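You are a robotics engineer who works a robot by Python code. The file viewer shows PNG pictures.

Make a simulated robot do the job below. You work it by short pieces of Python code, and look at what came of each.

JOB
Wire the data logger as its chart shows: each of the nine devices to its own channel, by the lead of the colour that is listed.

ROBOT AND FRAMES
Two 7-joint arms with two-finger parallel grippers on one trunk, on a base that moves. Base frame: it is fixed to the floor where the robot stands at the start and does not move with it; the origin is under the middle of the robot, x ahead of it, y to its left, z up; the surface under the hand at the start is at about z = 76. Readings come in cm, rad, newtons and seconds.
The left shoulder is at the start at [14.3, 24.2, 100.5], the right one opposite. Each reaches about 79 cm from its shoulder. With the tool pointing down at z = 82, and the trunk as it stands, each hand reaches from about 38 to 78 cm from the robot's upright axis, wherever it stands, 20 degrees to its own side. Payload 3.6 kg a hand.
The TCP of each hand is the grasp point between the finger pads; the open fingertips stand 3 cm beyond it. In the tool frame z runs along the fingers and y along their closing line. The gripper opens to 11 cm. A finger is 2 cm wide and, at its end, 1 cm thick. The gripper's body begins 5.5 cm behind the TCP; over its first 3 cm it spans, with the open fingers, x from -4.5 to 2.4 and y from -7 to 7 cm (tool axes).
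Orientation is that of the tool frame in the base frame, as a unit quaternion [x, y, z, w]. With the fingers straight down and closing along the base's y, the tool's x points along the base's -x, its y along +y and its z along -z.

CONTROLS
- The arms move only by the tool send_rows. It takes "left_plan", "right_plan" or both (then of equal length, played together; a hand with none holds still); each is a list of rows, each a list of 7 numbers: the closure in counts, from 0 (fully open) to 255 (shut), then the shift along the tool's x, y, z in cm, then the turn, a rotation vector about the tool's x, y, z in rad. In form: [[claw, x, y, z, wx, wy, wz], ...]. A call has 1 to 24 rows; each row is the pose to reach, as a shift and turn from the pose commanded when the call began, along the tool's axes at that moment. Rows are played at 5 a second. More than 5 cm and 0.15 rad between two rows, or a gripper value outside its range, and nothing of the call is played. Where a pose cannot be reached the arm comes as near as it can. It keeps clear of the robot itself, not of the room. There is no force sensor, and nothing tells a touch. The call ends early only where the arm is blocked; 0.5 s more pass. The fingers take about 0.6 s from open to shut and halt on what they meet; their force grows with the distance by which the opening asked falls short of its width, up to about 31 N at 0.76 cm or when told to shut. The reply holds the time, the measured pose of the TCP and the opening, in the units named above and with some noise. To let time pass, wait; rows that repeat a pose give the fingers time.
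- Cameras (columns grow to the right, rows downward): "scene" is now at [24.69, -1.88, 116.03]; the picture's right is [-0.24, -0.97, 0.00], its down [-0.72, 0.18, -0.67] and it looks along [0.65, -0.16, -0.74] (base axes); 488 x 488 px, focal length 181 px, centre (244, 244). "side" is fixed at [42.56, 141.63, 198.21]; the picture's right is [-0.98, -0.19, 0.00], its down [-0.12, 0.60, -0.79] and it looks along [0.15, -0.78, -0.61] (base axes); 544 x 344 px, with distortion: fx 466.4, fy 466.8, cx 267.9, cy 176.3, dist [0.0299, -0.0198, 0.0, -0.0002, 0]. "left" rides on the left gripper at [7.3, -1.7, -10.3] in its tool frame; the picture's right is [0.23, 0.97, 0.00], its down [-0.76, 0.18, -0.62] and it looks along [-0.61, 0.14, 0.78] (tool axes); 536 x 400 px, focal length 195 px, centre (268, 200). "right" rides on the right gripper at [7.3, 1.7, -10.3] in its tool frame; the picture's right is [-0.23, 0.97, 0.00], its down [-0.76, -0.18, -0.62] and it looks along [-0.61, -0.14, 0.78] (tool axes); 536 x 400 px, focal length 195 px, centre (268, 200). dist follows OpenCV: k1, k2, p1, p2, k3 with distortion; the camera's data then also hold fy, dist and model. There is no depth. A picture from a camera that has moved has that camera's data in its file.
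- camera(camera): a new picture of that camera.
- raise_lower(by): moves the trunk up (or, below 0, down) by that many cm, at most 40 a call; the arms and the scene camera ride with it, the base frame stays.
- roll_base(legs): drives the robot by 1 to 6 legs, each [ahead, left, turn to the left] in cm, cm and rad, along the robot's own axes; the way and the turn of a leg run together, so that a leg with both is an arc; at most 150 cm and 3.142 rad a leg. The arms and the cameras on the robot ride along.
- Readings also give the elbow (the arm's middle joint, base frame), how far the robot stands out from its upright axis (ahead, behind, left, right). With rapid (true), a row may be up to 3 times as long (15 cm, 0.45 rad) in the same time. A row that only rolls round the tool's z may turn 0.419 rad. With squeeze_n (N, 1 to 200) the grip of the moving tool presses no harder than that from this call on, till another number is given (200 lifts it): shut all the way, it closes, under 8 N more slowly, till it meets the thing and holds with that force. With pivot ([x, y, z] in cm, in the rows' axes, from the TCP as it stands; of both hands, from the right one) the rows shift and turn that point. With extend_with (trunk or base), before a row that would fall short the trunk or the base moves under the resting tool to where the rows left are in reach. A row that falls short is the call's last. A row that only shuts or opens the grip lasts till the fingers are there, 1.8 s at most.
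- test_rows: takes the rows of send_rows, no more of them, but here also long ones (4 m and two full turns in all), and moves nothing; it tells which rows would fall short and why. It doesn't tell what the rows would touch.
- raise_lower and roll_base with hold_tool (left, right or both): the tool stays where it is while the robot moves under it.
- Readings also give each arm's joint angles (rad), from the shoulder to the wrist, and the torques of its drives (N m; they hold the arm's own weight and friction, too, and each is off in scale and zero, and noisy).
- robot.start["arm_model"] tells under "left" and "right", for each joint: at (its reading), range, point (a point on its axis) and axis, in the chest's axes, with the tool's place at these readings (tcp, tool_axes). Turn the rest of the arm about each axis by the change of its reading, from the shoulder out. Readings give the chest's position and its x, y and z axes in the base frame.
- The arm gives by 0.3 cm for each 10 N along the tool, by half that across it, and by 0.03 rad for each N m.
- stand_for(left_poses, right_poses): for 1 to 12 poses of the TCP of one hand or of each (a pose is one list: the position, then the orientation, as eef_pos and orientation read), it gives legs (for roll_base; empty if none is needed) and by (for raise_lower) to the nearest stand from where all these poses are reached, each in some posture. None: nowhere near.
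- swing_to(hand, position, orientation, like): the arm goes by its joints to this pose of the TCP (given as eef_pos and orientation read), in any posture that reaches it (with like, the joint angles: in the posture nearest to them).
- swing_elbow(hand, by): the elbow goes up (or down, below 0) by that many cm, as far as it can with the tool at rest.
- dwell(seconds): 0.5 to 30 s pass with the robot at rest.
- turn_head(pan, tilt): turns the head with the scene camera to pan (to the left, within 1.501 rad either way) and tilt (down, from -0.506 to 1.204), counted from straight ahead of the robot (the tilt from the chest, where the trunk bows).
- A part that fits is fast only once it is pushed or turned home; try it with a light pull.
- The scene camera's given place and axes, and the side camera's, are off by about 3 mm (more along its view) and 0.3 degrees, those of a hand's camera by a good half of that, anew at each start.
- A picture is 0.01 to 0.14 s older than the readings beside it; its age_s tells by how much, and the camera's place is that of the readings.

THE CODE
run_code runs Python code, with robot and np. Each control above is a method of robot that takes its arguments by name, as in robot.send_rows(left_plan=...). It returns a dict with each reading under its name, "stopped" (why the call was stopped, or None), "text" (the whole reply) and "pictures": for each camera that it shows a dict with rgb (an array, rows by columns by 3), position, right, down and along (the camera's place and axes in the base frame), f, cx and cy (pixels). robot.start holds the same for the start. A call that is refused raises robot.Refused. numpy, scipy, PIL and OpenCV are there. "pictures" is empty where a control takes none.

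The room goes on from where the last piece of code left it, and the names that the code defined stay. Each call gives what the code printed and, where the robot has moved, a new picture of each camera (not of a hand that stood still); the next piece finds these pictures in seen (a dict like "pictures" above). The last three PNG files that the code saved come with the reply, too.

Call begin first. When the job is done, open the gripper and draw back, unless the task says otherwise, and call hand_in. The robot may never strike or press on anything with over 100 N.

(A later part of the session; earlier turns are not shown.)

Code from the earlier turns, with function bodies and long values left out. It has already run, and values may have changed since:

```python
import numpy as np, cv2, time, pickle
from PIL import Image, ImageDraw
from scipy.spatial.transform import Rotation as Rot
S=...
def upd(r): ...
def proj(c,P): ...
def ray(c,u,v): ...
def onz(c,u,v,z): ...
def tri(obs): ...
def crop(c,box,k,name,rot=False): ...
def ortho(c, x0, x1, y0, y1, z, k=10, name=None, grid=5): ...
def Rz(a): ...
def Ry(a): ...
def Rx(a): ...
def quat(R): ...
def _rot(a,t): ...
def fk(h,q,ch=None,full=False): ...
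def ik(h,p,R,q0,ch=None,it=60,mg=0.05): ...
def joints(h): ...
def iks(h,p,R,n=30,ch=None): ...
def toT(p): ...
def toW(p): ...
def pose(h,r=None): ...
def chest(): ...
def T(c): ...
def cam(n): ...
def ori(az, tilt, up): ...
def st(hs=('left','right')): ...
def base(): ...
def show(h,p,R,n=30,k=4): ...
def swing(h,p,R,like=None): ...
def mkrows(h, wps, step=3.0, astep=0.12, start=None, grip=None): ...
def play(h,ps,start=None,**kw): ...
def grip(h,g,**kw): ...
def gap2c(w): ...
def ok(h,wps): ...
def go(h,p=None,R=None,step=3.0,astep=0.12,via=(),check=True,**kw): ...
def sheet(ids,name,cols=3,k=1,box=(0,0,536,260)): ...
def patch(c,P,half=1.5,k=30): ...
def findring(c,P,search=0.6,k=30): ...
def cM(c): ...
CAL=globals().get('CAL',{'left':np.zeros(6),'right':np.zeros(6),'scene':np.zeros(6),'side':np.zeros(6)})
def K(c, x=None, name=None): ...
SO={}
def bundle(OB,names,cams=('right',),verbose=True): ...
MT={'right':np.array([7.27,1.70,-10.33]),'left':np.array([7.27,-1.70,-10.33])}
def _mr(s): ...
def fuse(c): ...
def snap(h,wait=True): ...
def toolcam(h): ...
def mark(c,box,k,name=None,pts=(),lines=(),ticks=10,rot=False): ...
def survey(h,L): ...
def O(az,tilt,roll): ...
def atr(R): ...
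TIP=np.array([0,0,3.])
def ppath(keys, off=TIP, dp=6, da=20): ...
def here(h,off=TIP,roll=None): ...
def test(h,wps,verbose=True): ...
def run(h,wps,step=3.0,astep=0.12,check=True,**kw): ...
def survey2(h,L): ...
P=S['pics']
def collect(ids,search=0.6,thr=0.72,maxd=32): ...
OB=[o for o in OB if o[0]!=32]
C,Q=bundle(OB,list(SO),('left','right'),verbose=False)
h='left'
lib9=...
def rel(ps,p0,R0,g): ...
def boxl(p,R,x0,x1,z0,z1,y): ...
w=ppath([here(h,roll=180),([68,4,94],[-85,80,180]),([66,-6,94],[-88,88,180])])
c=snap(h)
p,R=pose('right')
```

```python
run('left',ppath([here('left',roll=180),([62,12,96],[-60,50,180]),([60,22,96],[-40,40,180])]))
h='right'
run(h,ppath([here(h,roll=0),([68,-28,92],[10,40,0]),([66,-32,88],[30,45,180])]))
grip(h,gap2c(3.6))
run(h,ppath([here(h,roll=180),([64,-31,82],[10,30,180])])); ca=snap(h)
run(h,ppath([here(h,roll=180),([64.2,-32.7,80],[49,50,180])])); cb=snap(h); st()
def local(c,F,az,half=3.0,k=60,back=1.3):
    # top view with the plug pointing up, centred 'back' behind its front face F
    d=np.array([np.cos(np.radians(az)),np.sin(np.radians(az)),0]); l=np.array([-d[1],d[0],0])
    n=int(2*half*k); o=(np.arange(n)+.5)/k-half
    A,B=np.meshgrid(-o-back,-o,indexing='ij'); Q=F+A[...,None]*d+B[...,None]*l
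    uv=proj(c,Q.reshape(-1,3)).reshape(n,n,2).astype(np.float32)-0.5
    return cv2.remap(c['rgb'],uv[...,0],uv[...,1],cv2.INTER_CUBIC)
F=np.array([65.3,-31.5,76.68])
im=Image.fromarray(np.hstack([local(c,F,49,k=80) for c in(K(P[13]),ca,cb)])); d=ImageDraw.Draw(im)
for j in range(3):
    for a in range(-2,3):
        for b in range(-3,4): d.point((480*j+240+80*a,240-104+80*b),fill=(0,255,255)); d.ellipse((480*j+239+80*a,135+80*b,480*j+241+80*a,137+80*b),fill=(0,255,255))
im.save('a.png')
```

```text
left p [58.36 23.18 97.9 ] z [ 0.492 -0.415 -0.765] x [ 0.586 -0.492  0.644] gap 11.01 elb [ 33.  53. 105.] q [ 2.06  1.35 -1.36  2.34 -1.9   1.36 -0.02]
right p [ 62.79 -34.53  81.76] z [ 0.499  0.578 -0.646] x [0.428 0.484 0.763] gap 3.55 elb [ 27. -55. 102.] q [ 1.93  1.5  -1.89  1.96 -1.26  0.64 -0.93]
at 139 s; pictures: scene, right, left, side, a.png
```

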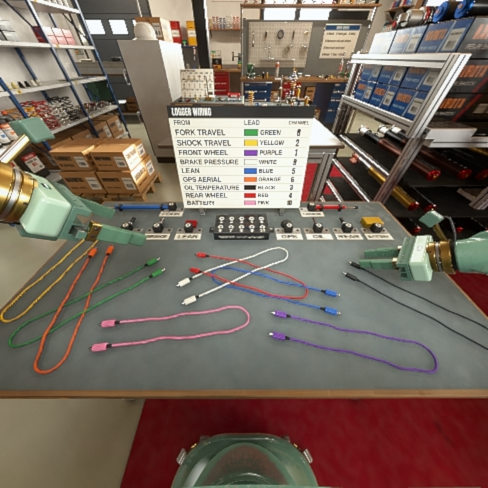

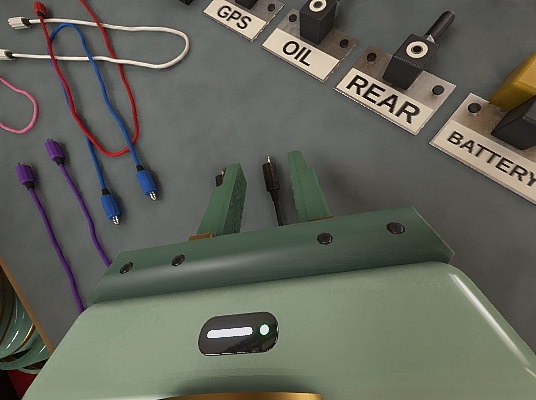

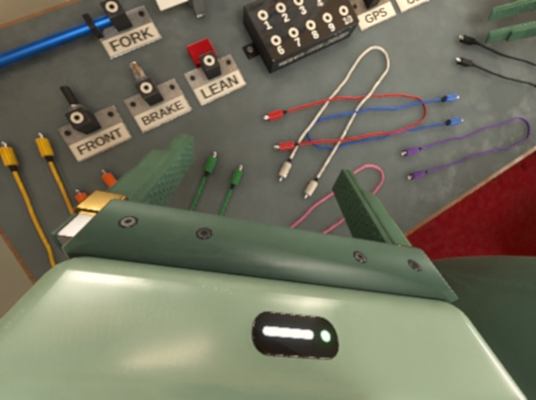

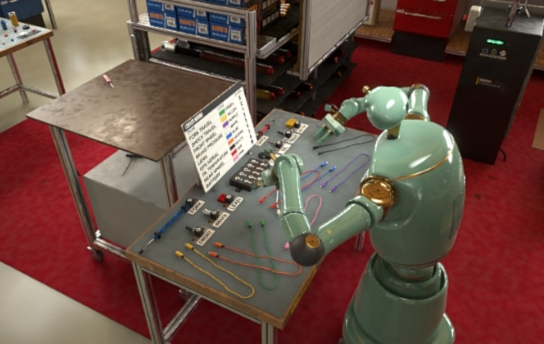

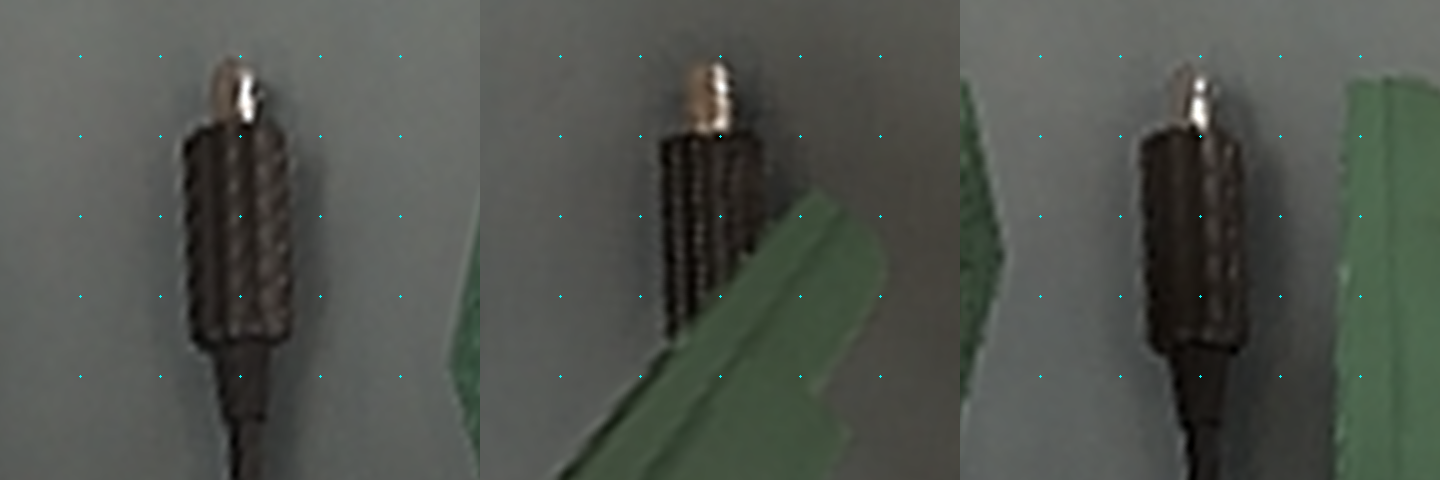

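```python
lib10 = r'''
from scipy.optimize import minimize
from scipy.ndimage import map_coordinates
PR,PL,PIN=0.65,2.6,1.0
ZT=76.0; ZA=ZT+PR
def dirv(az,el=0):
    a,e=np.radians([az,el]); return np.array([np.cos(a)*np.cos(e),np.sin(a)*np.cos(e),np.sin(e)])
def circ(C,d,r,n=24):
    a=np.cross(d,[0.3,0.5,0.81]); a/=np.linalg.norm(a); b=np.cross(d,a); t=np.linspace(0,2*np.pi,n+1)
    return C+r*(np.outer(np.cos(t),a)+np.outer(np.sin(t),b))
def hull(c,F,d,r=PR,a0=0,a1=-PL):
    uv=proj(c,np.vstack([circ(F+a0*d,d,r),circ(F+a1*d,d,r)])).astype(np.float32)
    H=cv2.convexHull(uv)[:,0].astype(float); return np.vstack([H,H[:1]])
def sil(c,F,d,n=60,**k):
    H=hull(c,F,d,**k); s=np.r_[0,np.cumsum(np.linalg.norm(np.diff(H,axis=0),axis=1))]
    f=lambda t:np.stack([np.interp(t%s[-1],s,H[:,0]),np.interp(t%s[-1],s,H[:,1])],1)
    t=(np.arange(n)+.5)*s[-1]/n; p=f(t); g=f(t+.5)-f(t-.5); g/=np.linalg.norm(g,axis=1)[:,None]
    return p,np.stack([g[:,1],-g[:,0]],1)
def samp(img,p): return cv2.remap(img,(p[:,0]-.5).astype(np.float32)[None],(p[:,1]-.5).astype(np.float32)[None],cv2.INTER_LINEAR)[0]
def labim(c): return cv2.cvtColor(c['rgb'].astype(np.float32)/255,cv2.COLOR_RGB2Lab)
def escore(c,img,F,d,e=1.0):
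    p,n=sil(c,F,d); return np.sqrt(np.linalg.norm(samp(img,p+e*n)-samp(img,p-e*n),axis=1)).mean()
def fitflat(c,F,az,rng=0.9,arng=12):
    img=labim(c); F=np.array([F[0],F[1],ZA]); best=[]
    d=dirv(az); l=dirv(az+90); C=F-1.3*d
    def pz(x): dd=dirv(az+x[2]); return C+x[0]*d+x[1]*l+1.3*dd,dd
    for da in np.arange(-arng,arng+1,4):
        p,n=sil(c,*pz([0,0,da])); u0=proj(c,C)[0]; ud=proj(c,C+d)[0]-u0; ul=proj(c,C+l)[0]-u0
        for a in np.arange(-rng,rng+.01,.1):
            for b in np.arange(-rng,rng+.01,.1):
                q=p+a*ud+b*ul; best.append((np.sqrt(np.linalg.norm(samp(img,q+1.2*n)-samp(img,q-1.2*n),axis=1)).mean(),a,b,da))
    x0=np.array(max(best)[1:])
    s=minimize(lambda x:-escore(c,img,*pz(x)),x0,method='Nelder-Mead',options={'initial_simplex':np.vstack([x0,x0+np.diag([.08,.08,2])]),'xatol':.005,'fatol':1e-4})
    return pz(s.x)[0],az+s.x[2],-s.fun
def plugview(c,F,d,half=40,k=7,rot=False,extra=(),pts=(),ctr=None):
    u,v=proj(c,F-0.8*d if ctr is None else ctr)[0]; box=(int(u-half),int(v-half),int(u+half),int(v+half))
    im=mark(c,box,k,None,pts=pts,lines=extra,ticks=0); dr=ImageDraw.Draw(im)
    for H in (hull(c,F,d),hull(c,F,d,0.27,PIN,0)):
        s=np.r_[0,np.cumsum(np.linalg.norm(np.diff(H,axis=0),axis=1))]; t=np.arange(0,s[-1],1.0)
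        for x,y in zip(np.interp(t,s,H[:,0]),np.interp(t,s,H[:,1])):
            x,y=(x-box[0])*k,(y-box[1])*k; dr.rectangle((x-.5,y-.5,x+.5,y+.5),fill=(0,255,255))
    return im.rotate(180) if rot else im
def side_by(ims,name):
    W=sum(i.width for i in ims); H=max(i.height for i in ims); im=Image.new('RGB',(W,H)); x=0
    for i in ims: im.paste(i,(x,0)); x+=i.width
    im.save(name)
def settle(h,p,R,n=2,tol=0.07,atol=0.006):
    # small corrections from the averaged reading
    for i in range(n):
        c=snap(h); pm,Rm=c['tool']
        if np.linalg.norm(p+R@TIP-pm-Rm@TIP)<tol and np.linalg.norm(Rot.from_matrix(Rm.T@R).as_rotvec())<atol: return c
        play(h,[(p,R)],start=(pm,Rm))
    return snap(h)
'''
open('lib10.py','w').write(lib10); exec(lib10)
F1,az1,s=fitflat(cb,[65.3,-31.5],49); print(F1,az1,s); print(fitflat(K(P[13]),[65.3,-31.5],49))
AL=40
def gpose(F,az,al=AL,back=1.15,clear=0.12):
    R=O(az,90-al,180); tip=np.array([F[0],F[1],ZT+np.cos(np.radians(al))+clear])-back*dirv(az); return tip-R@TIP,R
p,R=gpose(F1,az1)
go(h,p+[0,0,1.2],R,step=1); c=settle(h,p+[0,0,1.2],R); print(c['tool'][0]-p, S['last'][h+'_joint torques'])
play(h,mkrows(h,[(p,R)],0.4,start=c['tool']),start=c['tool']); c=snap(h); print(c['tool'][0]-p,S['last'][h+'_joint torques'])
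F2,az2,s=fitflat(c,F1,az1,0.3,4); print(F2,az2,s)
grip(h,255); c2=snap(h); print(c2['tool'][0]-p,S['last'][h+'_finger_gap'],S['last'][h+'_joint torques'])
side_by([plugview(x,F2,dirv(az2),k=6) for x in(cb,c,c2)],'a.png')
```

```text
[ 65.175 -31.52   76.65 ] 50.67352359516911 3.828335762023926
(array([ 65.257, -31.484,  76.65 ]), np.float64(50.99304653455673), np.float64(3.898712158203125))
[0.025 0.048 1.222] [9.27, -0.33, 6.87, 0.52, 0.55, -0.44, 0.06]
[-0.001  0.08  -0.091] [9.23, -0.17, 6.71, 0.62, 0.48, -0.42, 0.0]
[ 65.195 -31.454  76.65 ] 50.65214610050792 2.7299935817718506
[-0.04   0.072 -0.059] 1.13 [8.73, -0.05, 6.61, 0.41, 0.44, -0.43, 0.05]
at 143 s; pictures: scene, right, side, a.png
```

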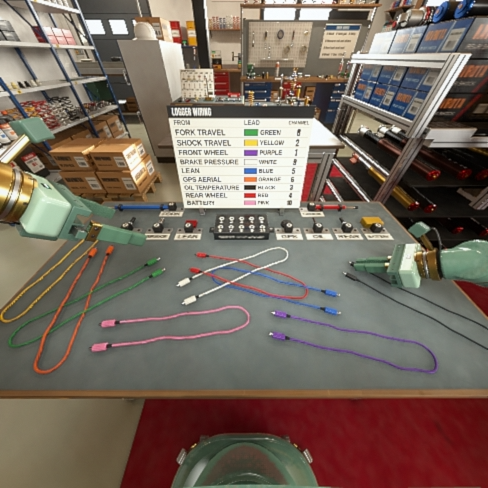

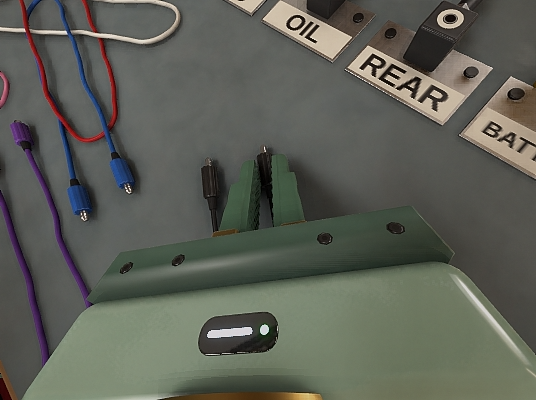

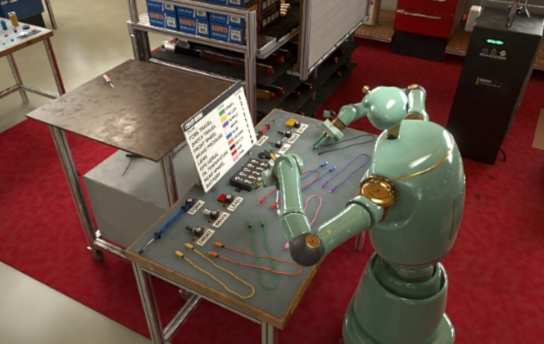

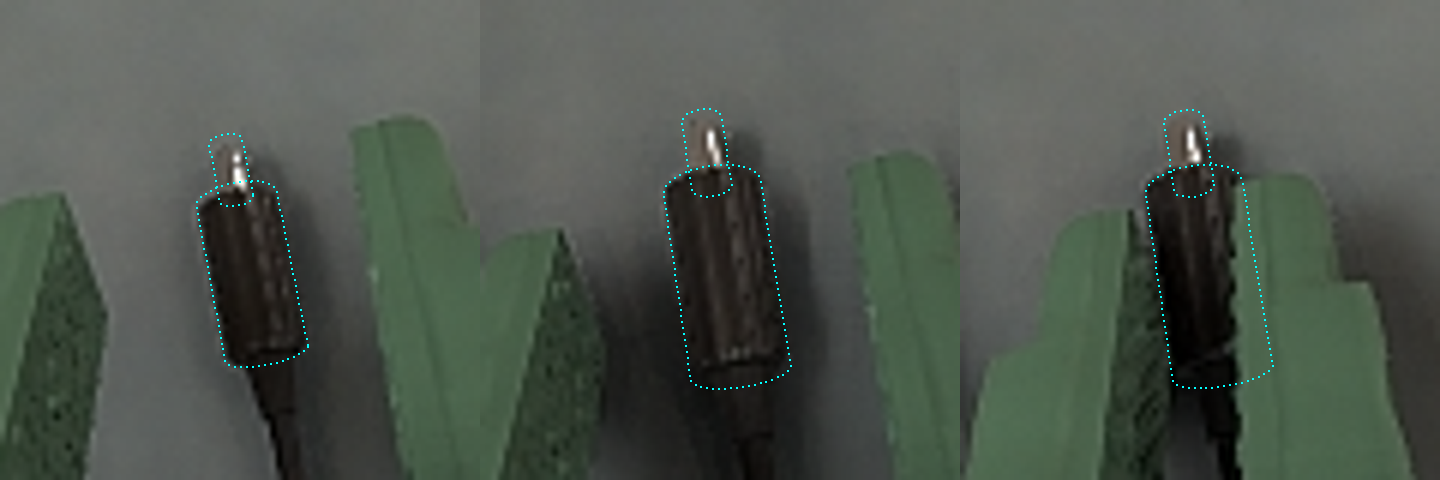

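```python
lib11 = r'''
HOLD=globals().get('HOLD',{})
def sethold(h,c,F,d):
    p,R=c['tool']; Ft=R.T@(F-p); dt=R.T@d; Ft[1]=0; dt[1]=0; dt/=np.linalg.norm(dt); HOLD[h]=(Ft,dt)
    print('hold',Ft,'alpha %.1f'%np.degrees(np.arctan2(dt[0],dt[2])))
def alpha(h): d=HOLD[h][1]; return np.degrees(np.arctan2(d[0],d[2]))
def pinoff(h): return HOLD[h][0]+PIN*HOLD[h][1]
def held(h,tool):
    p,R=tool; return p+R@HOLD[h][0],R@HOLD[h][1]
def ipose(h,Q,az,dz):
    # pin tip dz above Q
    R=O(az,alpha(h),0); return np.array(Q)+[0,0,dz]-R@pinoff(h),R
'''
open('lib11.py','w').write(lib11); exec(lib11)
sethold(h,c2,F2,dirv(az2))
off=pinoff(h); p0,a0=here(h,off,180)
Q=SO['OIL']
run(h,ppath([(p0,a0),(p0+[0,0,3],a0)],off),step=1)
p0,a0=here(h,off,180)
run(h,ppath([(p0,a0),(p0+[2,0,7],a0),([73,-28,87],[5,alpha(h),0]),(Q+[0,0,5],[0,alpha(h),0]),(Q+[0,0,1.5],[0,alpha(h),0])],off),step=2,astep=0.1)
c3=snap(h); st([h])
run('left',ppath([here('left',roll=180),([76,-2,92],[-70,60,180]),([78,-14,86],[-75,72,180])])); c4=snap('left'); st(['left'])
F,d=held(h,c3['tool']); print(F,d)
side_by([plugview(c3,F,d,k=7,rot=True,extra=[circ(Q,np.array([0,0,1.]),0.76)],ctr=F+d),plugview(c4,*held(h,c4['tools'][h]),k=7,extra=[circ(Q,np.array([0,0,1.]),0.76)],ctr=F)],'a.png')
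```

```text
hold [0.6   0.    4.024] alpha 39.6
right p [ 77.88 -25.6   84.66] z [ 0.634  0.    -0.774] x [-0.774  0.001 -0.634] gap 1.13 elb [ 46. -45. 108.] q [ 2.17  0.78 -2.05  1.72 -2.37  1.04 -2.22]
left p [ 77.37 -11.19  86.91] z [ 0.251 -0.918 -0.306] x [ 0.081 -0.295  0.952] gap 11.01 elb [52. 27. 91.] q [ 1.48  0.18 -1.18  1.13 -1.44  0.69 -1.04]
[ 80.066 -25.668  81.25 ] [-0.005  0.    -1.   ]
at 157 s; pictures: scene, right, left, side, a.png
```

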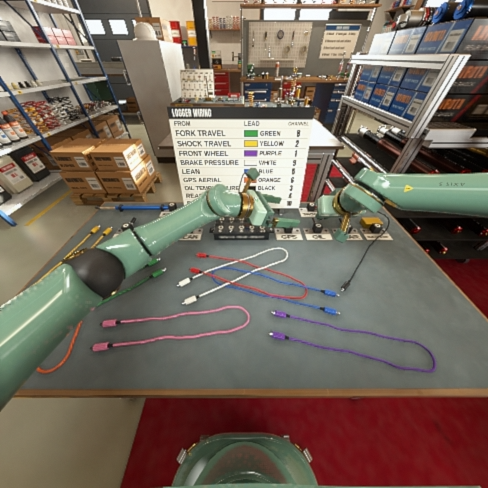

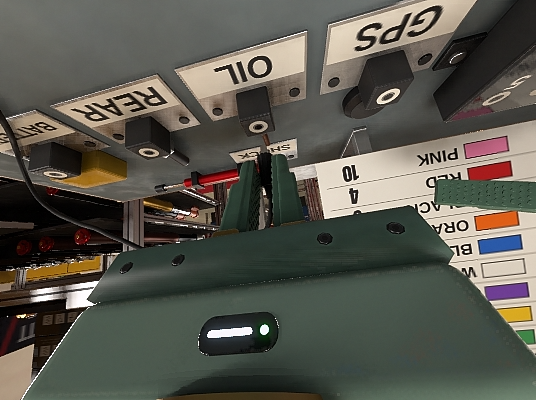

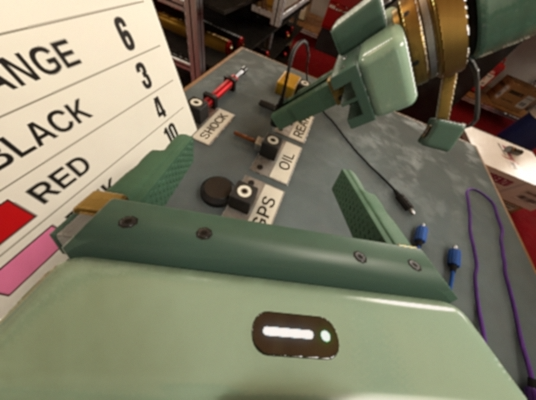

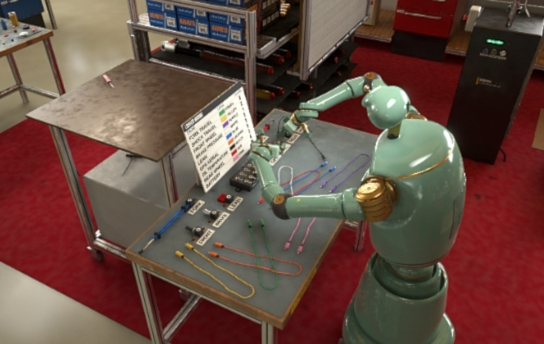

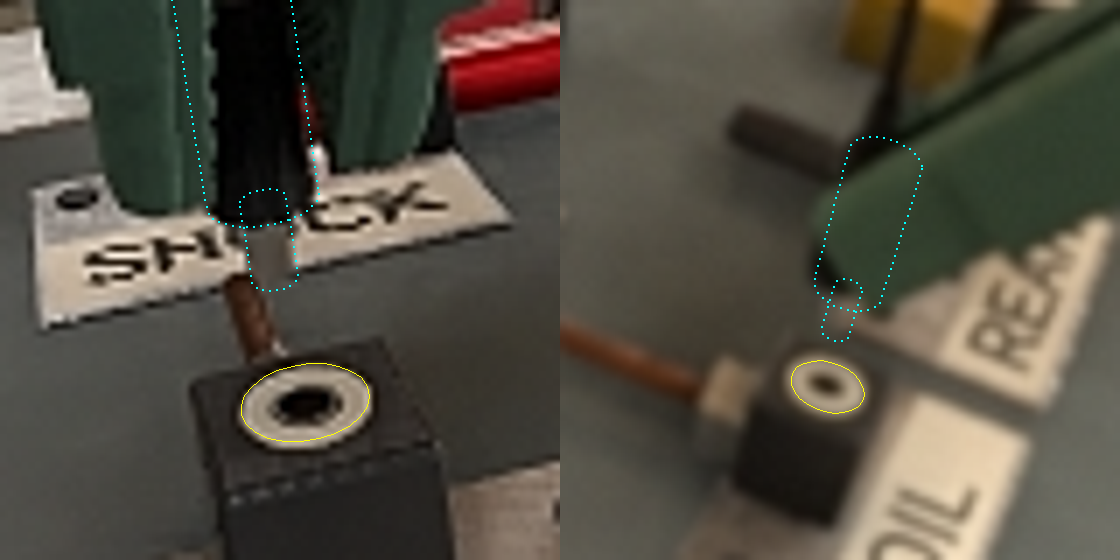

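```python
UP=np.array([0,0,1.])
def pinerr(h,c,Q):
    F,d=held(h,c['tool']); return F+PIN*d-Q
def cmdto(h,p,R,step=0.3):
    s=S['cmd'][h]; return play(h,mkrows(h,[(p,R)],step,start=s),start=s)
c=settle(h,*ipose(h,Q,0,0.5),n=3,tol=0.06); print(pinerr(h,c,Q),held(h,c['tool'])[1],findring(c,Q))
ims=[plugview(c,*held(h,c['tool']),half=30,k=6,rot=True,extra=[circ(Q,UP,0.76)],ctr=Q+UP)]
for dz in(0.1,-0.3,-0.6):
    cmdto(h,*ipose(h,Q,0,dz),step=0.2); c=snap(h); print(dz,pinerr(h,c,Q),S['last'][h+'_joint torques'])
    ims.append(plugview(c,*held(h,c['tool']),half=30,k=6,rot=True,extra=[circ(Q,UP,0.76)],ctr=Q+UP))
side_by(ims,'a.png')
```

```text
[0.013 0.055 0.298] [ 0.001  0.001 -1.   ] (array([ 79.619, -25.704,  78.77 ]), array([261.72 , 140.615]), 0.907339334487915)
0.1 [-0.017  0.079 -0.018] [15.69, -1.76, 6.95, -1.64, -0.31, -0.57, 0.07]
-0.3 [-0.    -0.074 -0.136] [13.51, -1.75, 5.6, -1.12, 0.05, -0.4, 0.06]
-0.6 [-0.051 -0.06  -0.36 ] [12.35, -1.94, 4.63, -1.03, 0.34, -0.32, 0.07]
at 164 s; pictures: scene, right, side, a.png
```

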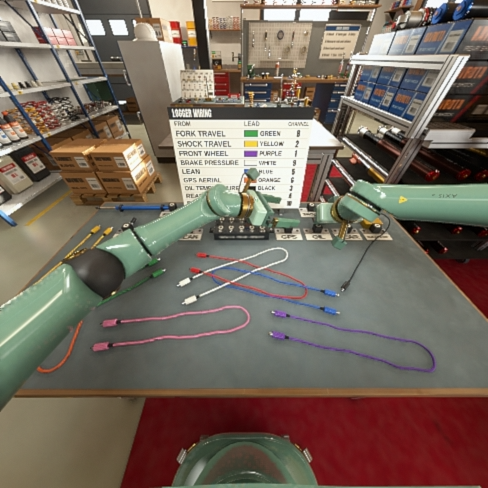

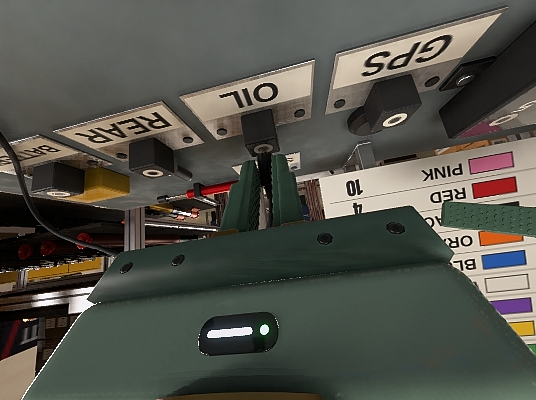

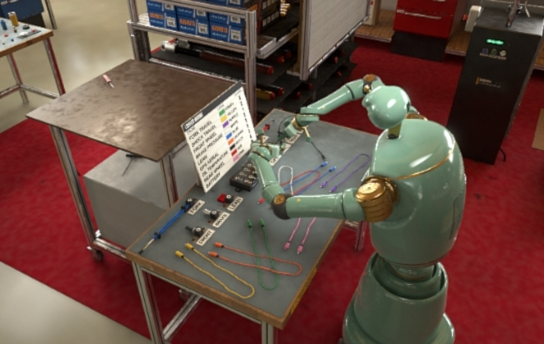

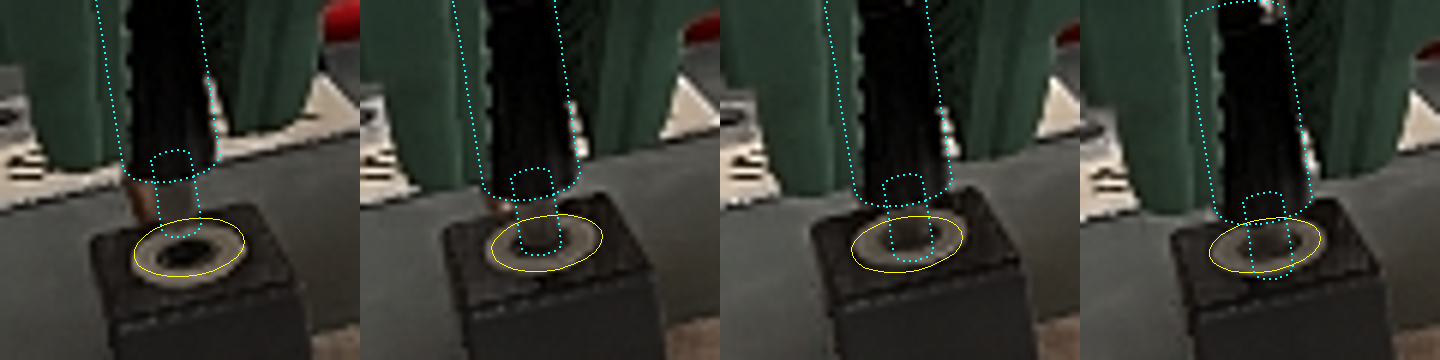

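```python
lib12 = r'''
UP=np.array([0,0,1.])
def pinerr(h,c,Q):
    F,d=held(h,c['tool']); return F+PIN*d-Q
def cmdto(h,p,R,step=0.3,**kw):
    s=S['cmd'][h]; return play(h,mkrows(h,[(p,R)],step,start=s),start=s,**kw)
def tq(h): return np.array(S['last'][h+'_joint torques'])
def force(h,t0,off=TIP):
    # force of the world on the tool, from the change of the torques
    p,R,Pj,A=fk(h,joints(h),full=True); J=np.cross(A,(p+R@off-Pj)/100)
    if h=='left': pass
    w=np.array([1,1,1,1,3,3,3.]); return np.linalg.lstsq(J*w[:,None],-(tq(h)-t0)*w,rcond=None)[0]
'''
open('lib12.py','w').write(lib12); exec(lib12)
t0=np.array([15.69, -1.76, 6.95, -1.64, -0.31, -0.57, 0.07]); print(force(h,t0))
ims=[]
for dz in(-0.85,-1.1,-1.3):
    cmdto(h,*ipose(h,Q,0,dz),step=0.2); c=snap(h); f=force(h,t0); print(dz,pinerr(h,c,Q),f)
    ims.append(plugview(c,*held(h,c['tool']),half=30,k=6,rot=True,extra=[circ(Q,UP,0.76)],ctr=Q+UP))
    if np.linalg.norm(f)>22: break
c4=snap('left'); ims.append(plugview(c4,*held(h,c4['tools'][h]),half=30,k=6,extra=[circ(Q,UP,0.76)],ctr=Q+UP))
side_by(ims,'a.png')
```

```text
[-0.349 -0.569  6.088]
-0.85 [ 0.011 -0.094 -0.419] [-1.261 -0.581  8.294]
-1.1 [ 0.006 -0.067 -0.766] [-0.519 -2.85   8.113]
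-1.3 [-0.003 -0.093 -0.943] [-1.701 -1.235  8.78 ]
at 168 s; pictures: scene, right, side, a.png
```

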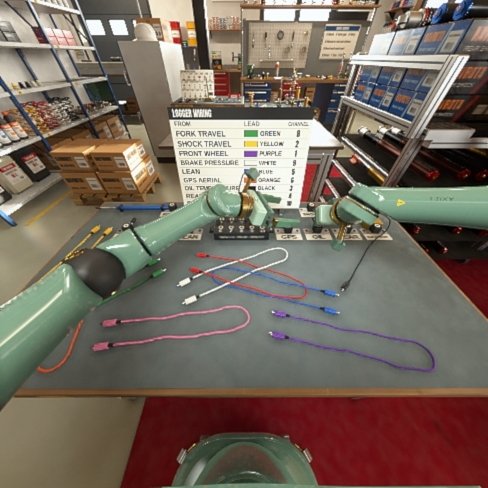

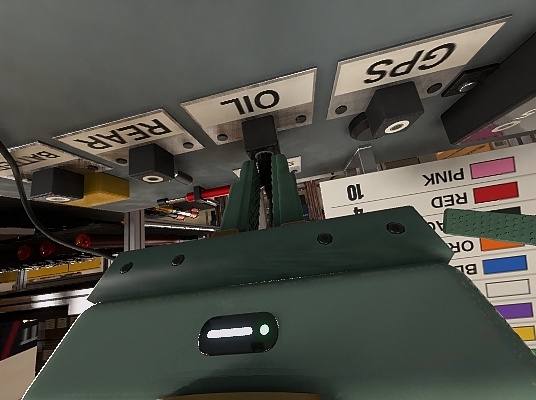

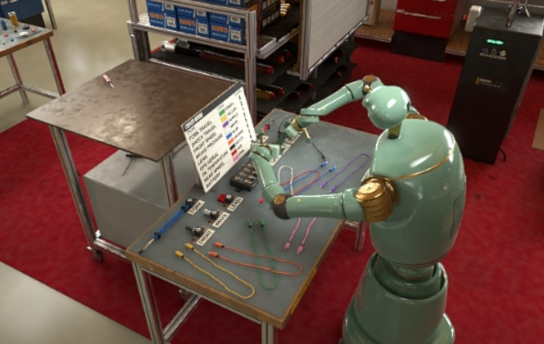

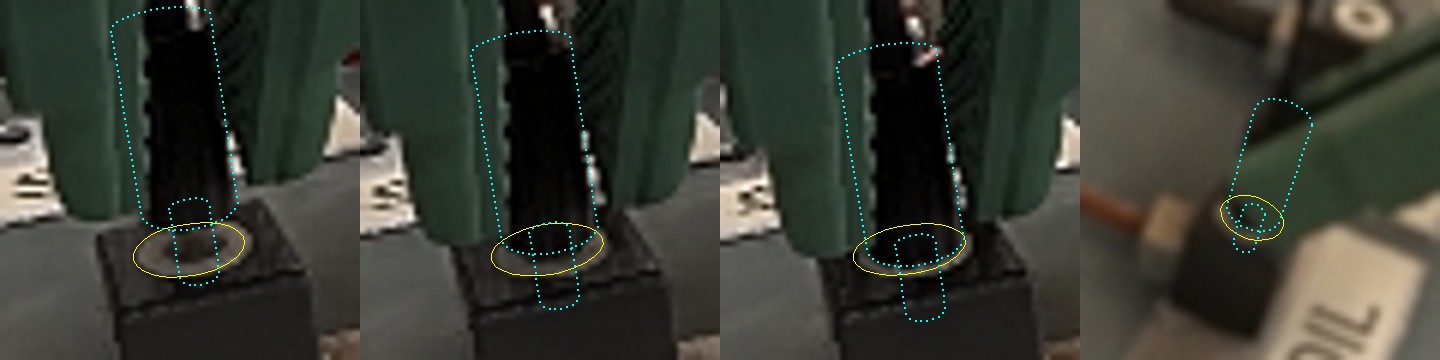

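```python
ims=[]
for dz in(-1.5,-1.7,-1.9):
    cmdto(h,*ipose(h,Q,0,dz),step=0.2); c=snap(h); f=force(h,t0); print(dz,pinerr(h,c,Q),f)
    ims.append(plugview(c,*held(h,c['tool']),half=30,k=6,rot=True,extra=[circ(Q,UP,0.76)],ctr=Q+UP))
    if f[2]>16: break
for dz in(-1.1,-0.9):
    cmdto(h,*ipose(h,Q,0,dz),step=0.2); c=snap(h); f=force(h,t0); print(dz,pinerr(h,c,Q),f)
ims.append(plugview(c,*held(h,c['tool']),half=30,k=6,rot=True,extra=[circ(Q,UP,0.76)],ctr=Q+UP))
side_by(ims,'a.png')
```

```text
-1.5 [ 0.03  -0.079 -0.96 ] [-1.021 -1.499 11.648]
-1.7 [-0.026 -0.079 -0.962] [-0.789 -1.662 14.409]
-1.9 [-0.002 -0.033 -0.951] [-1.53  -0.137 17.66 ]
-1.1 [-0.017 -0.049 -0.881] [ 1.372 -0.19   4.23 ]
-0.9 [ 0.057 -0.096 -0.895] [3.458 0.643 2.399]
at 174 s; pictures: scene, side, a.png
```

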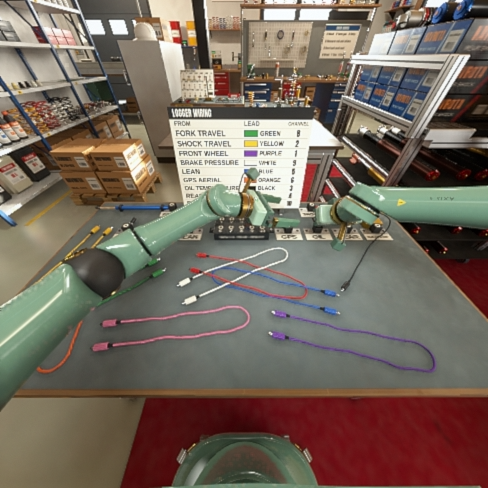

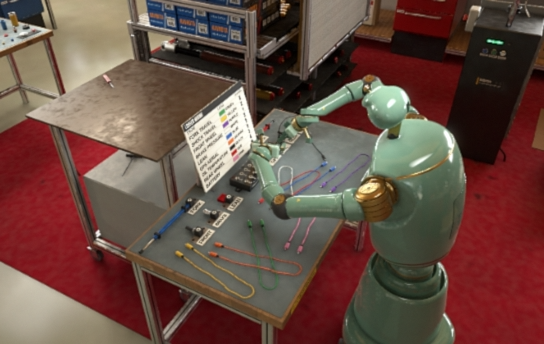

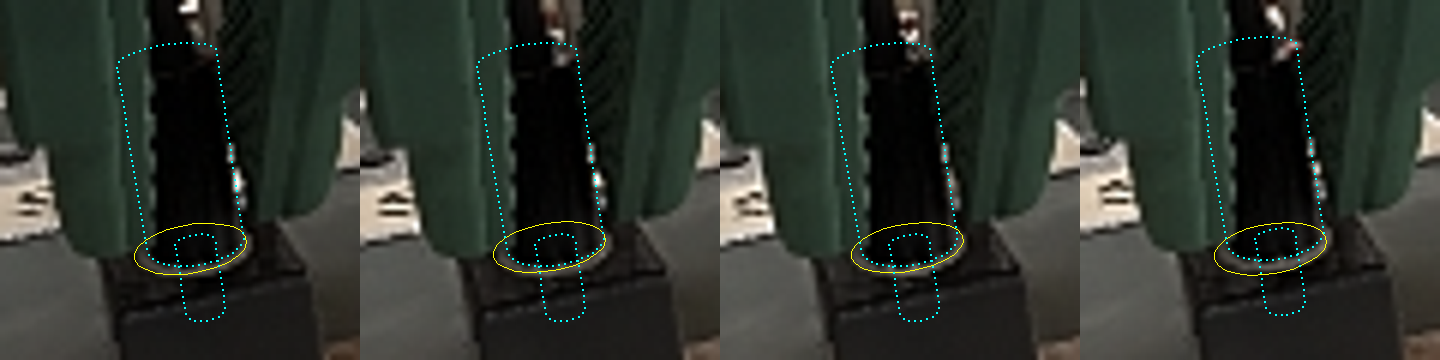

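```python
for dz in(-0.65,-0.5,-1.6,-0.9):
    cmdto(h,*ipose(h,Q,0,dz),step=0.2); c=snap(h); f=force(h,t0); print(dz,pinerr(h,c,Q),f)
grip(h,gap2c(2.6)); p,R=S['cmd'][h]
cmdto(h,p-3*R[:,2],R,step=0.7); c=snap(h)
ims=[plugview(c,Q,-UP,half=40,k=6,rot=True,ctr=Q+1.5*UP)]
go(h,p-3*R[:,2]+[-8,0,6],R,step=1.5); c4=snap('left'); ims.append(plugview(c4,Q,-UP,half=40,k=6,ctr=Q+1.5*UP))
side_by(ims,'a.png')
run('left',ppath([here('left',roll=180),([72,-2,96],[-70,60,180]),([62,24,98],[-40,40,180])]))
c=T(cam('scene')); ortho(c,35,100,-60,60,76.3,k=9,name='b.png')
```

```text
-0.65 [ 0.026 -0.105 -0.958] [ 2.555  0.703 -3.906]
-0.5 [-0.006 -0.068 -0.922] [ 1.479  0.792 -6.945]
-1.6 [ 0.013 -0.064 -0.96 ] [ 0.698 -0.815 11.601]
-0.9 [ 0.05  -0.082 -0.871] [-0.898 -1.484  1.293]
at 189 s; pictures: scene, right, left, side, a.png, b.png
```

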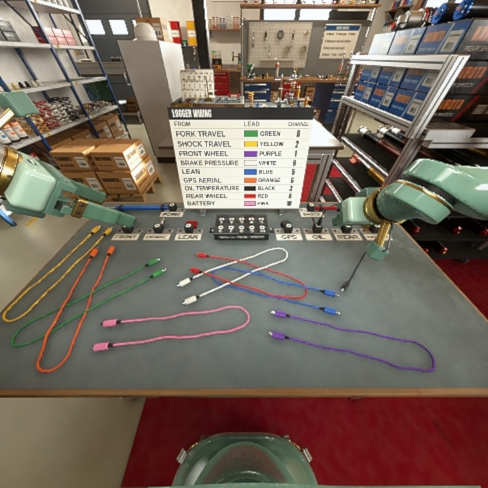

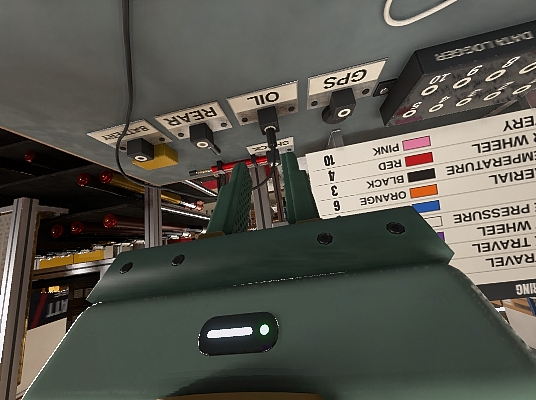

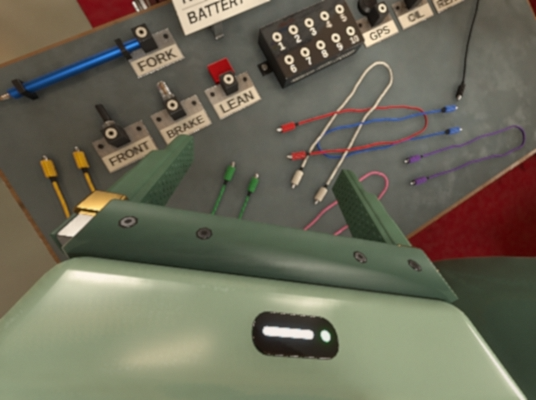

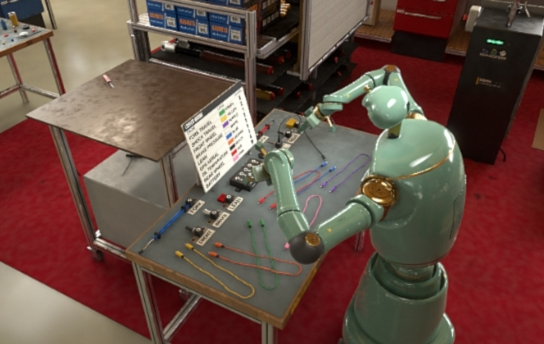

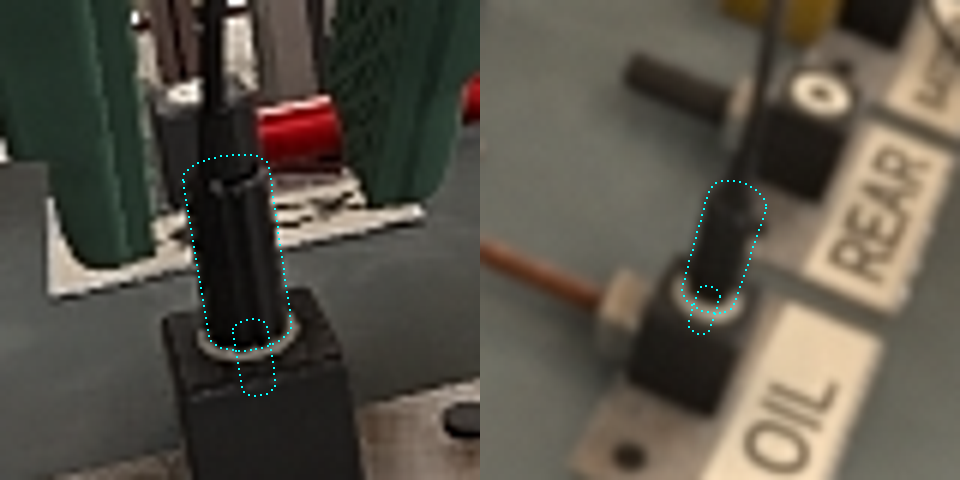

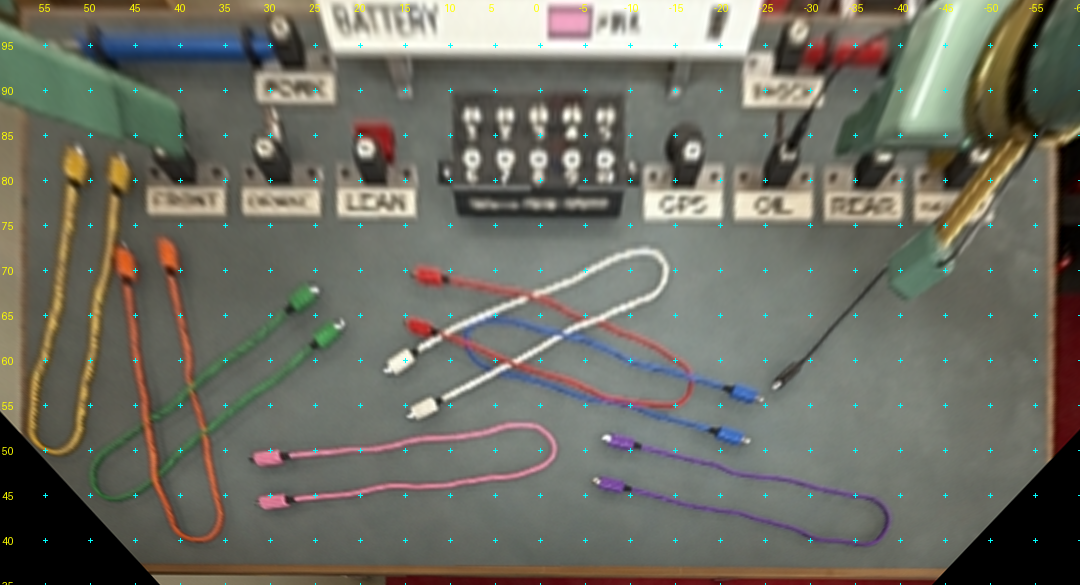

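```python
lib13 = r'''
AL=40
def gpose(F,az,al=AL,back=1.15,clear=0.15):
    R=O(az,90-al,180); tip=np.array([F[0],F[1],ZT+np.cos(np.radians(al))+clear])-back*dirv(az); return tip-R@TIP,R
EST=globals().get('EST',{})
def hover(h,F,az,keys=(),roll0=None,dz=3.3,al=AL,gap=3.4,rng=0.9,arng=12):
    p,R=gpose(F,az,al); tip=p+R@TIP; a=[az,90-al,180]
    w=ppath([here(h,roll=roll0)]+list(keys)+[(tip+[0,0,dz+4],a),(tip+[0,0,dz],a)])
    if not ok(h,w): return None
    S['grip'][h]=gap2c(gap); run(h,w,check=False); return look(h,F,az,rng,arng)
def look(h,F,az,rng=0.9,arng=12):
    c=snap(h); F1,az1,s=fitflat(c,F,az,rng,arng); EST[h]=(F1,az1); print('plug',F1,'az %.1f score %.2f'%(az1,s)); st([h])
    plugview(c,F1,dirv(az1),half=60,k=5).save('a.png'); return c
def grasp(h,al=AL,back=1.15,lift=3):
    F1,az1=EST[h]; p,R=gpose(F1,az1,al,back)
    go(h,p+[0,0,1.3],R,step=1); c=settle(h,p+[0,0,1.3],R,n=1)
    F2,az2,s=fitflat(c,F1,az1,0.2,4); print('refit',F2-F1,'%.1f %.2f'%(az2-az1,s))
    if np.linalg.norm(F2-F1)<0.35 and abs(az2-az1)<5: F1,az1=F2,az2
    p,R=gpose(F1,az1,al,back); t0=tq(h)
    play(h,mkrows(h,[(p,R)],0.4,start=c['tool']),start=c['tool']); c1=snap(h); print('down',c1['tool'][0]-p,'f',force(h,t0))
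    F2,az2,s=fitflat(c1,F1,az1,0.1,0)
    if np.linalg.norm(F2-F1)>0.3: F2,az2=F1,az1; print('last fit left out')
    grip(h,255); c2=snap(h); print('gap',S['last'][h+'_finger_gap'])
    tool=((c1['tool'][0]+c2['tool'][0])/2,Rot.from_matrix([c1['tool'][1],c2['tool'][1]]).mean().as_matrix())
    sethold(h,{'tool':tool},(F1+F2)/2,dirv(az2))
    cmdto(h,p+[0,0,lift],R,step=1); c3=snap(h)
    side_by([plugview(c1,F2,dirv(az2),half=32,k=6),plugview(c3,*held(h,c3['tool']),half=32,k=6)],'a.png')
def top(name='b.png',k=9):
    c=T(cam('scene')); S['top']=c; ortho(c,35,100,-60,60,ZA,k=k,name=name)
'''
open('lib13.py','w').write(lib13); exec(lib13)
h='right'
c=hover(h,[57.3,-26.6],135,keys=[([62,-26,93],[10,40,0]),([58,-28,93],[50,40,180])],roll0=0)
```

```text
plug [ 57.071 -26.028  76.65 ] az 130.8 score 3.96
right p [ 59.86 -29.08  82.13] z [-0.544  0.545 -0.637] x [-0.454  0.447  0.771] gap 3.46 elb [ 44. -47. 103.] q [ 1.97  0.88 -2.    1.32 -1.3   2.   -2.76]
at 200 s; pictures: scene, right, side, a.png
```

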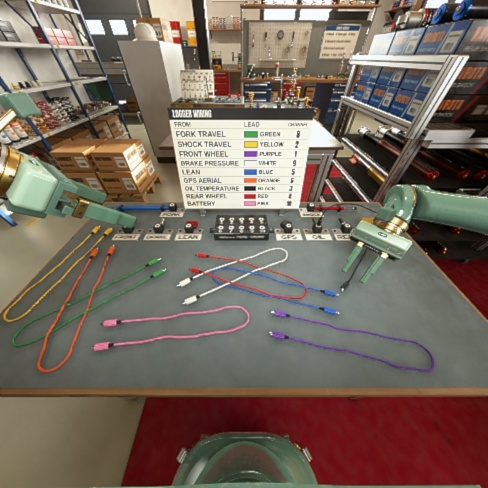

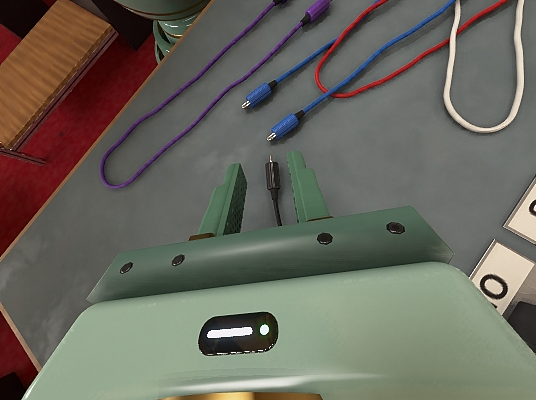

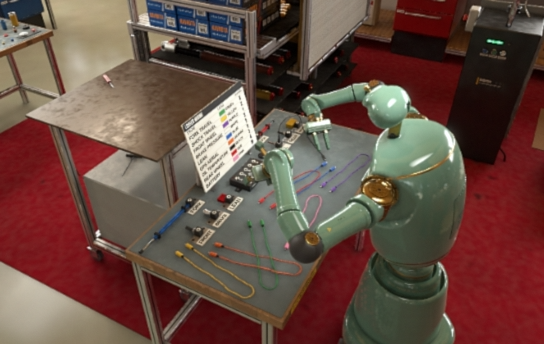

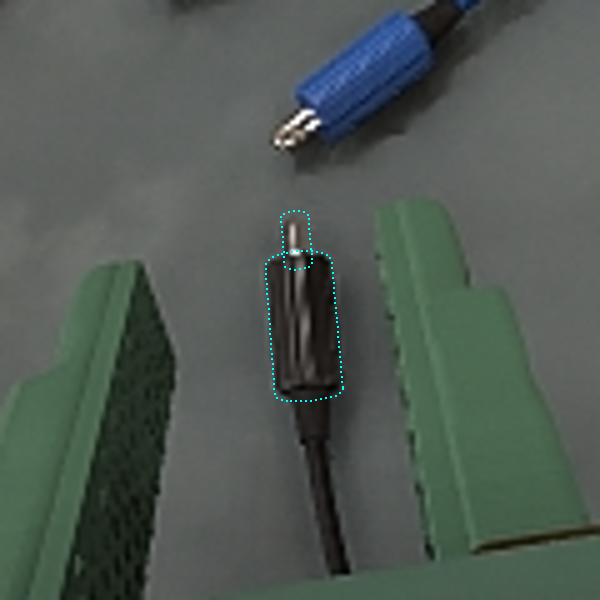

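```python
lib14 = r'''
def carry(h,name,az,keys=(),roll=0,dz=1.5,hi=6,roll0=180,do=True):
    off=pinoff(h); Q=SO[name]; a=[az,alpha(h),roll]
    w=ppath([here(h,off,roll0)]+list(keys)+[(Q+[0,0,hi],a),(Q+[0,0,dz],a)],off)
    if not do: return ok(h,w)
    run(h,w,step=2,astep=0.1); c=snap(h); st([h]); print('pin',pinerr(h,c,Q)); return c
def sview(c,h,Q,half=30,k=6):
    own=c['name']==h; up=c['down'][2]>0
    return plugview(c,*held(h,c['tool'] if own else c['tools'][h]),half=half,k=k,rot=up,extra=[circ(Q,UP,0.76)],ctr=Q+1.5*UP)
'''
open('lib14.py','w').write(lib14); exec(lib14)
grasp(h)
al=alpha(h)
c=carry(h,'3',5,keys=[([59,-25,88],[125,50,180]),([64,-18,94],[50,45,170]),([74,-6,94],[10,al,0])])
sview(c,h,SO['3'],40).save('b.png')
```

```text
refit [-0.156 -0.007  0.   ] -0.3 3.71
down [ 0.014  0.062 -0.048] f [-0.078  1.111 -0.962]
gap 1.17
hold [0.524 0.    4.02 ] alpha 40.1
right p [80.59  0.01 85.36] z [ 0.636  0.062 -0.769] x [-0.766 -0.073 -0.639] gap 1.17 elb [ 52. -22. 111.] q [ 2.22  0.   -2.2   1.27 -2.05  0.95 -2.  ]
pin [-0.077  0.112  1.56 ]
at 221 s; pictures: scene, right, side, a.png, b.png
```

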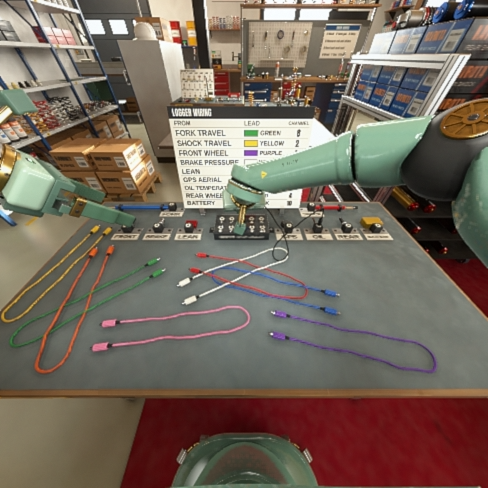

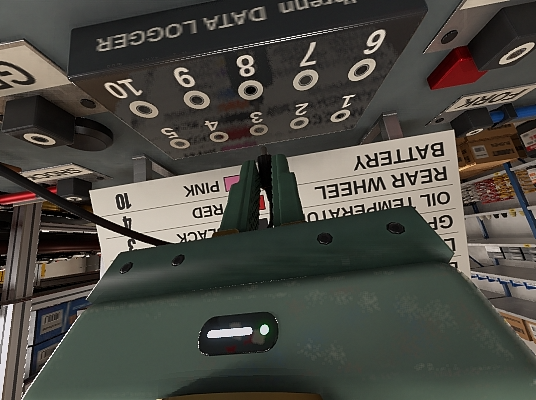

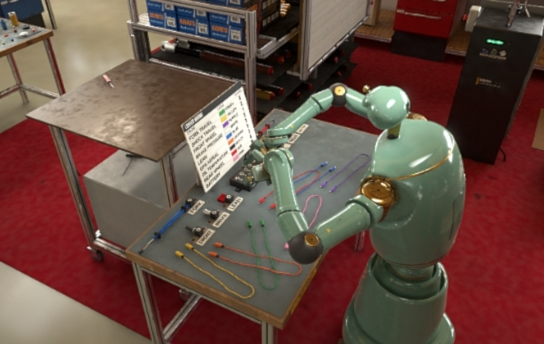

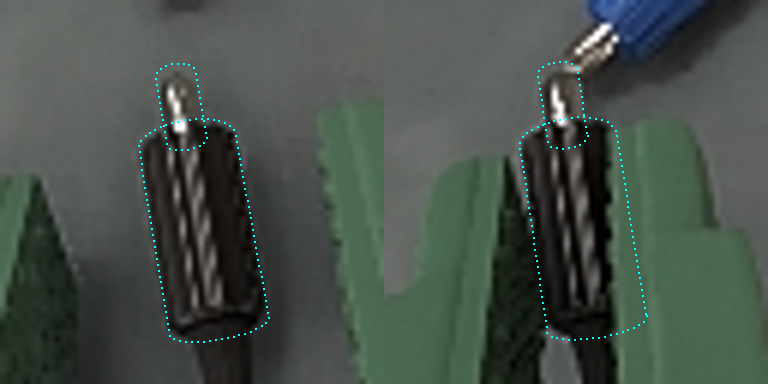

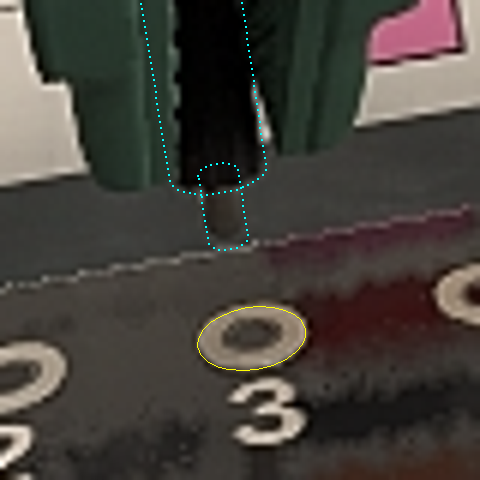

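```python
lib15 = r'''
def insert(h,name,az,dxy=(0,0),name_png='a.png'):
    Q0=SO[name]; Q=Q0+[dxy[0],dxy[1],0]
    c=settle(h,*ipose(h,Q,az,0.6),n=2,tol=0.07); ims=[sview(c,h,Q0)]; e=pinerr(h,c,Q)
    print('above',e,'ring',(lambda f:f and (f[0]-Q0,round(f[2],2)))(findring(c,Q0)))
    # from here on, go by the commanded pose; take the lasting error off
    S['cmd'][h]=((S['cmd'][h][0]+c['tool'][0])/2,S['cmd'][h][1])
    t0=tq(h); good=False
    for dz in(0.0,-0.4,-0.8,-1.15,-1.5,-1.8):
        cmdto(h,*ipose(h,Q,az,dz),step=0.2); c=snap(h); f=force(h,t0); e=pinerr(h,c,Q); print('  ',dz,e,f.round(1))
        if dz==-0.4: ims.append(sview(c,h,Q0))
        if dz==-0.8 and e[2]>-0.2: print('does not enter'); break
        if np.linalg.norm(f)>24: break
    ims.append(sview(c,h,Q0))
    if e[2]<-0.82:
        z0=e[2]; cmdto(h,*ipose(h,Q,az,z0+0.33),step=0.25); c=snap(h); e=pinerr(h,c,Q); print('pull',e,force(h,t0).round(1))
        good=e[2]<z0+0.17
        cmdto(h,*ipose(h,Q,az,z0-0.7),step=0.25); c=snap(h); print('push',pinerr(h,c,Q),force(h,t0).round(1))
        cmdto(h,*ipose(h,Q,az,z0-0.05),step=0.25)
    else:
        cmdto(h,*ipose(h,Q,az,0.7),step=0.3); ims.append(sview(snap(h),h,Q0))
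    S['ims']=ims; side_by(ims,name_png); print('seated' if good else 'NOT SEATED'); return good
def release(h,name,gap=2.3,back=(8,6),name_png='a.png'):
    Q=SO[name]; grip(h,gap2c(gap)); p,R=S['cmd'][h]
    cmdto(h,p-3*R[:,2],R,step=0.7); c=snap(h)
    S['ims'].append(plugview(c,Q,-UP,half=30,k=6,rot=True,ctr=Q+1.5*UP)); side_by(S['ims'],name_png)
    if back:
        d=R[:,2]*[1,1,0]; d/=np.linalg.norm(d); go(h,p-3*R[:,2]-back[0]*d+[0,0,back[1]],R,step=1.5)
    HOLD.pop(h,None)
'''
open('lib15.py','w').write(lib15); exec(lib15)
if insert(h,'3',5): release(h,'3')
```

```text
above [0.007 0.08  0.641] ring (array([ 0.141, -0.003,  0.   ]), 0.84)
   0.0 [-0.072 -0.046  0.081] [-0.6 -0.9  1. ]
   -0.4 [ 0.009  0.006 -0.204] [ 1.5 -0.3  2.9]
   -0.8 [ 0.053 -0.018 -0.466] [ 1.8 -0.7  5.8]
   -1.15 [-0.037 -0.06  -0.573] [ 1.6 -1.4  9.8]
   -1.5 [-0.015  0.    -0.908] [ 2.9 -1.3  9.9]
   -1.8 [-0.043  0.006 -1.113] [ 1.5 -0.  12.8]
pull [-0.064  0.004 -1.089] [ 2.2  1.4 -5.4]
push [-0.057 -0.008 -1.07 ] [-1.1  0.7 12.9]
seated
at 241 s; pictures: scene, right, side, a.png
```

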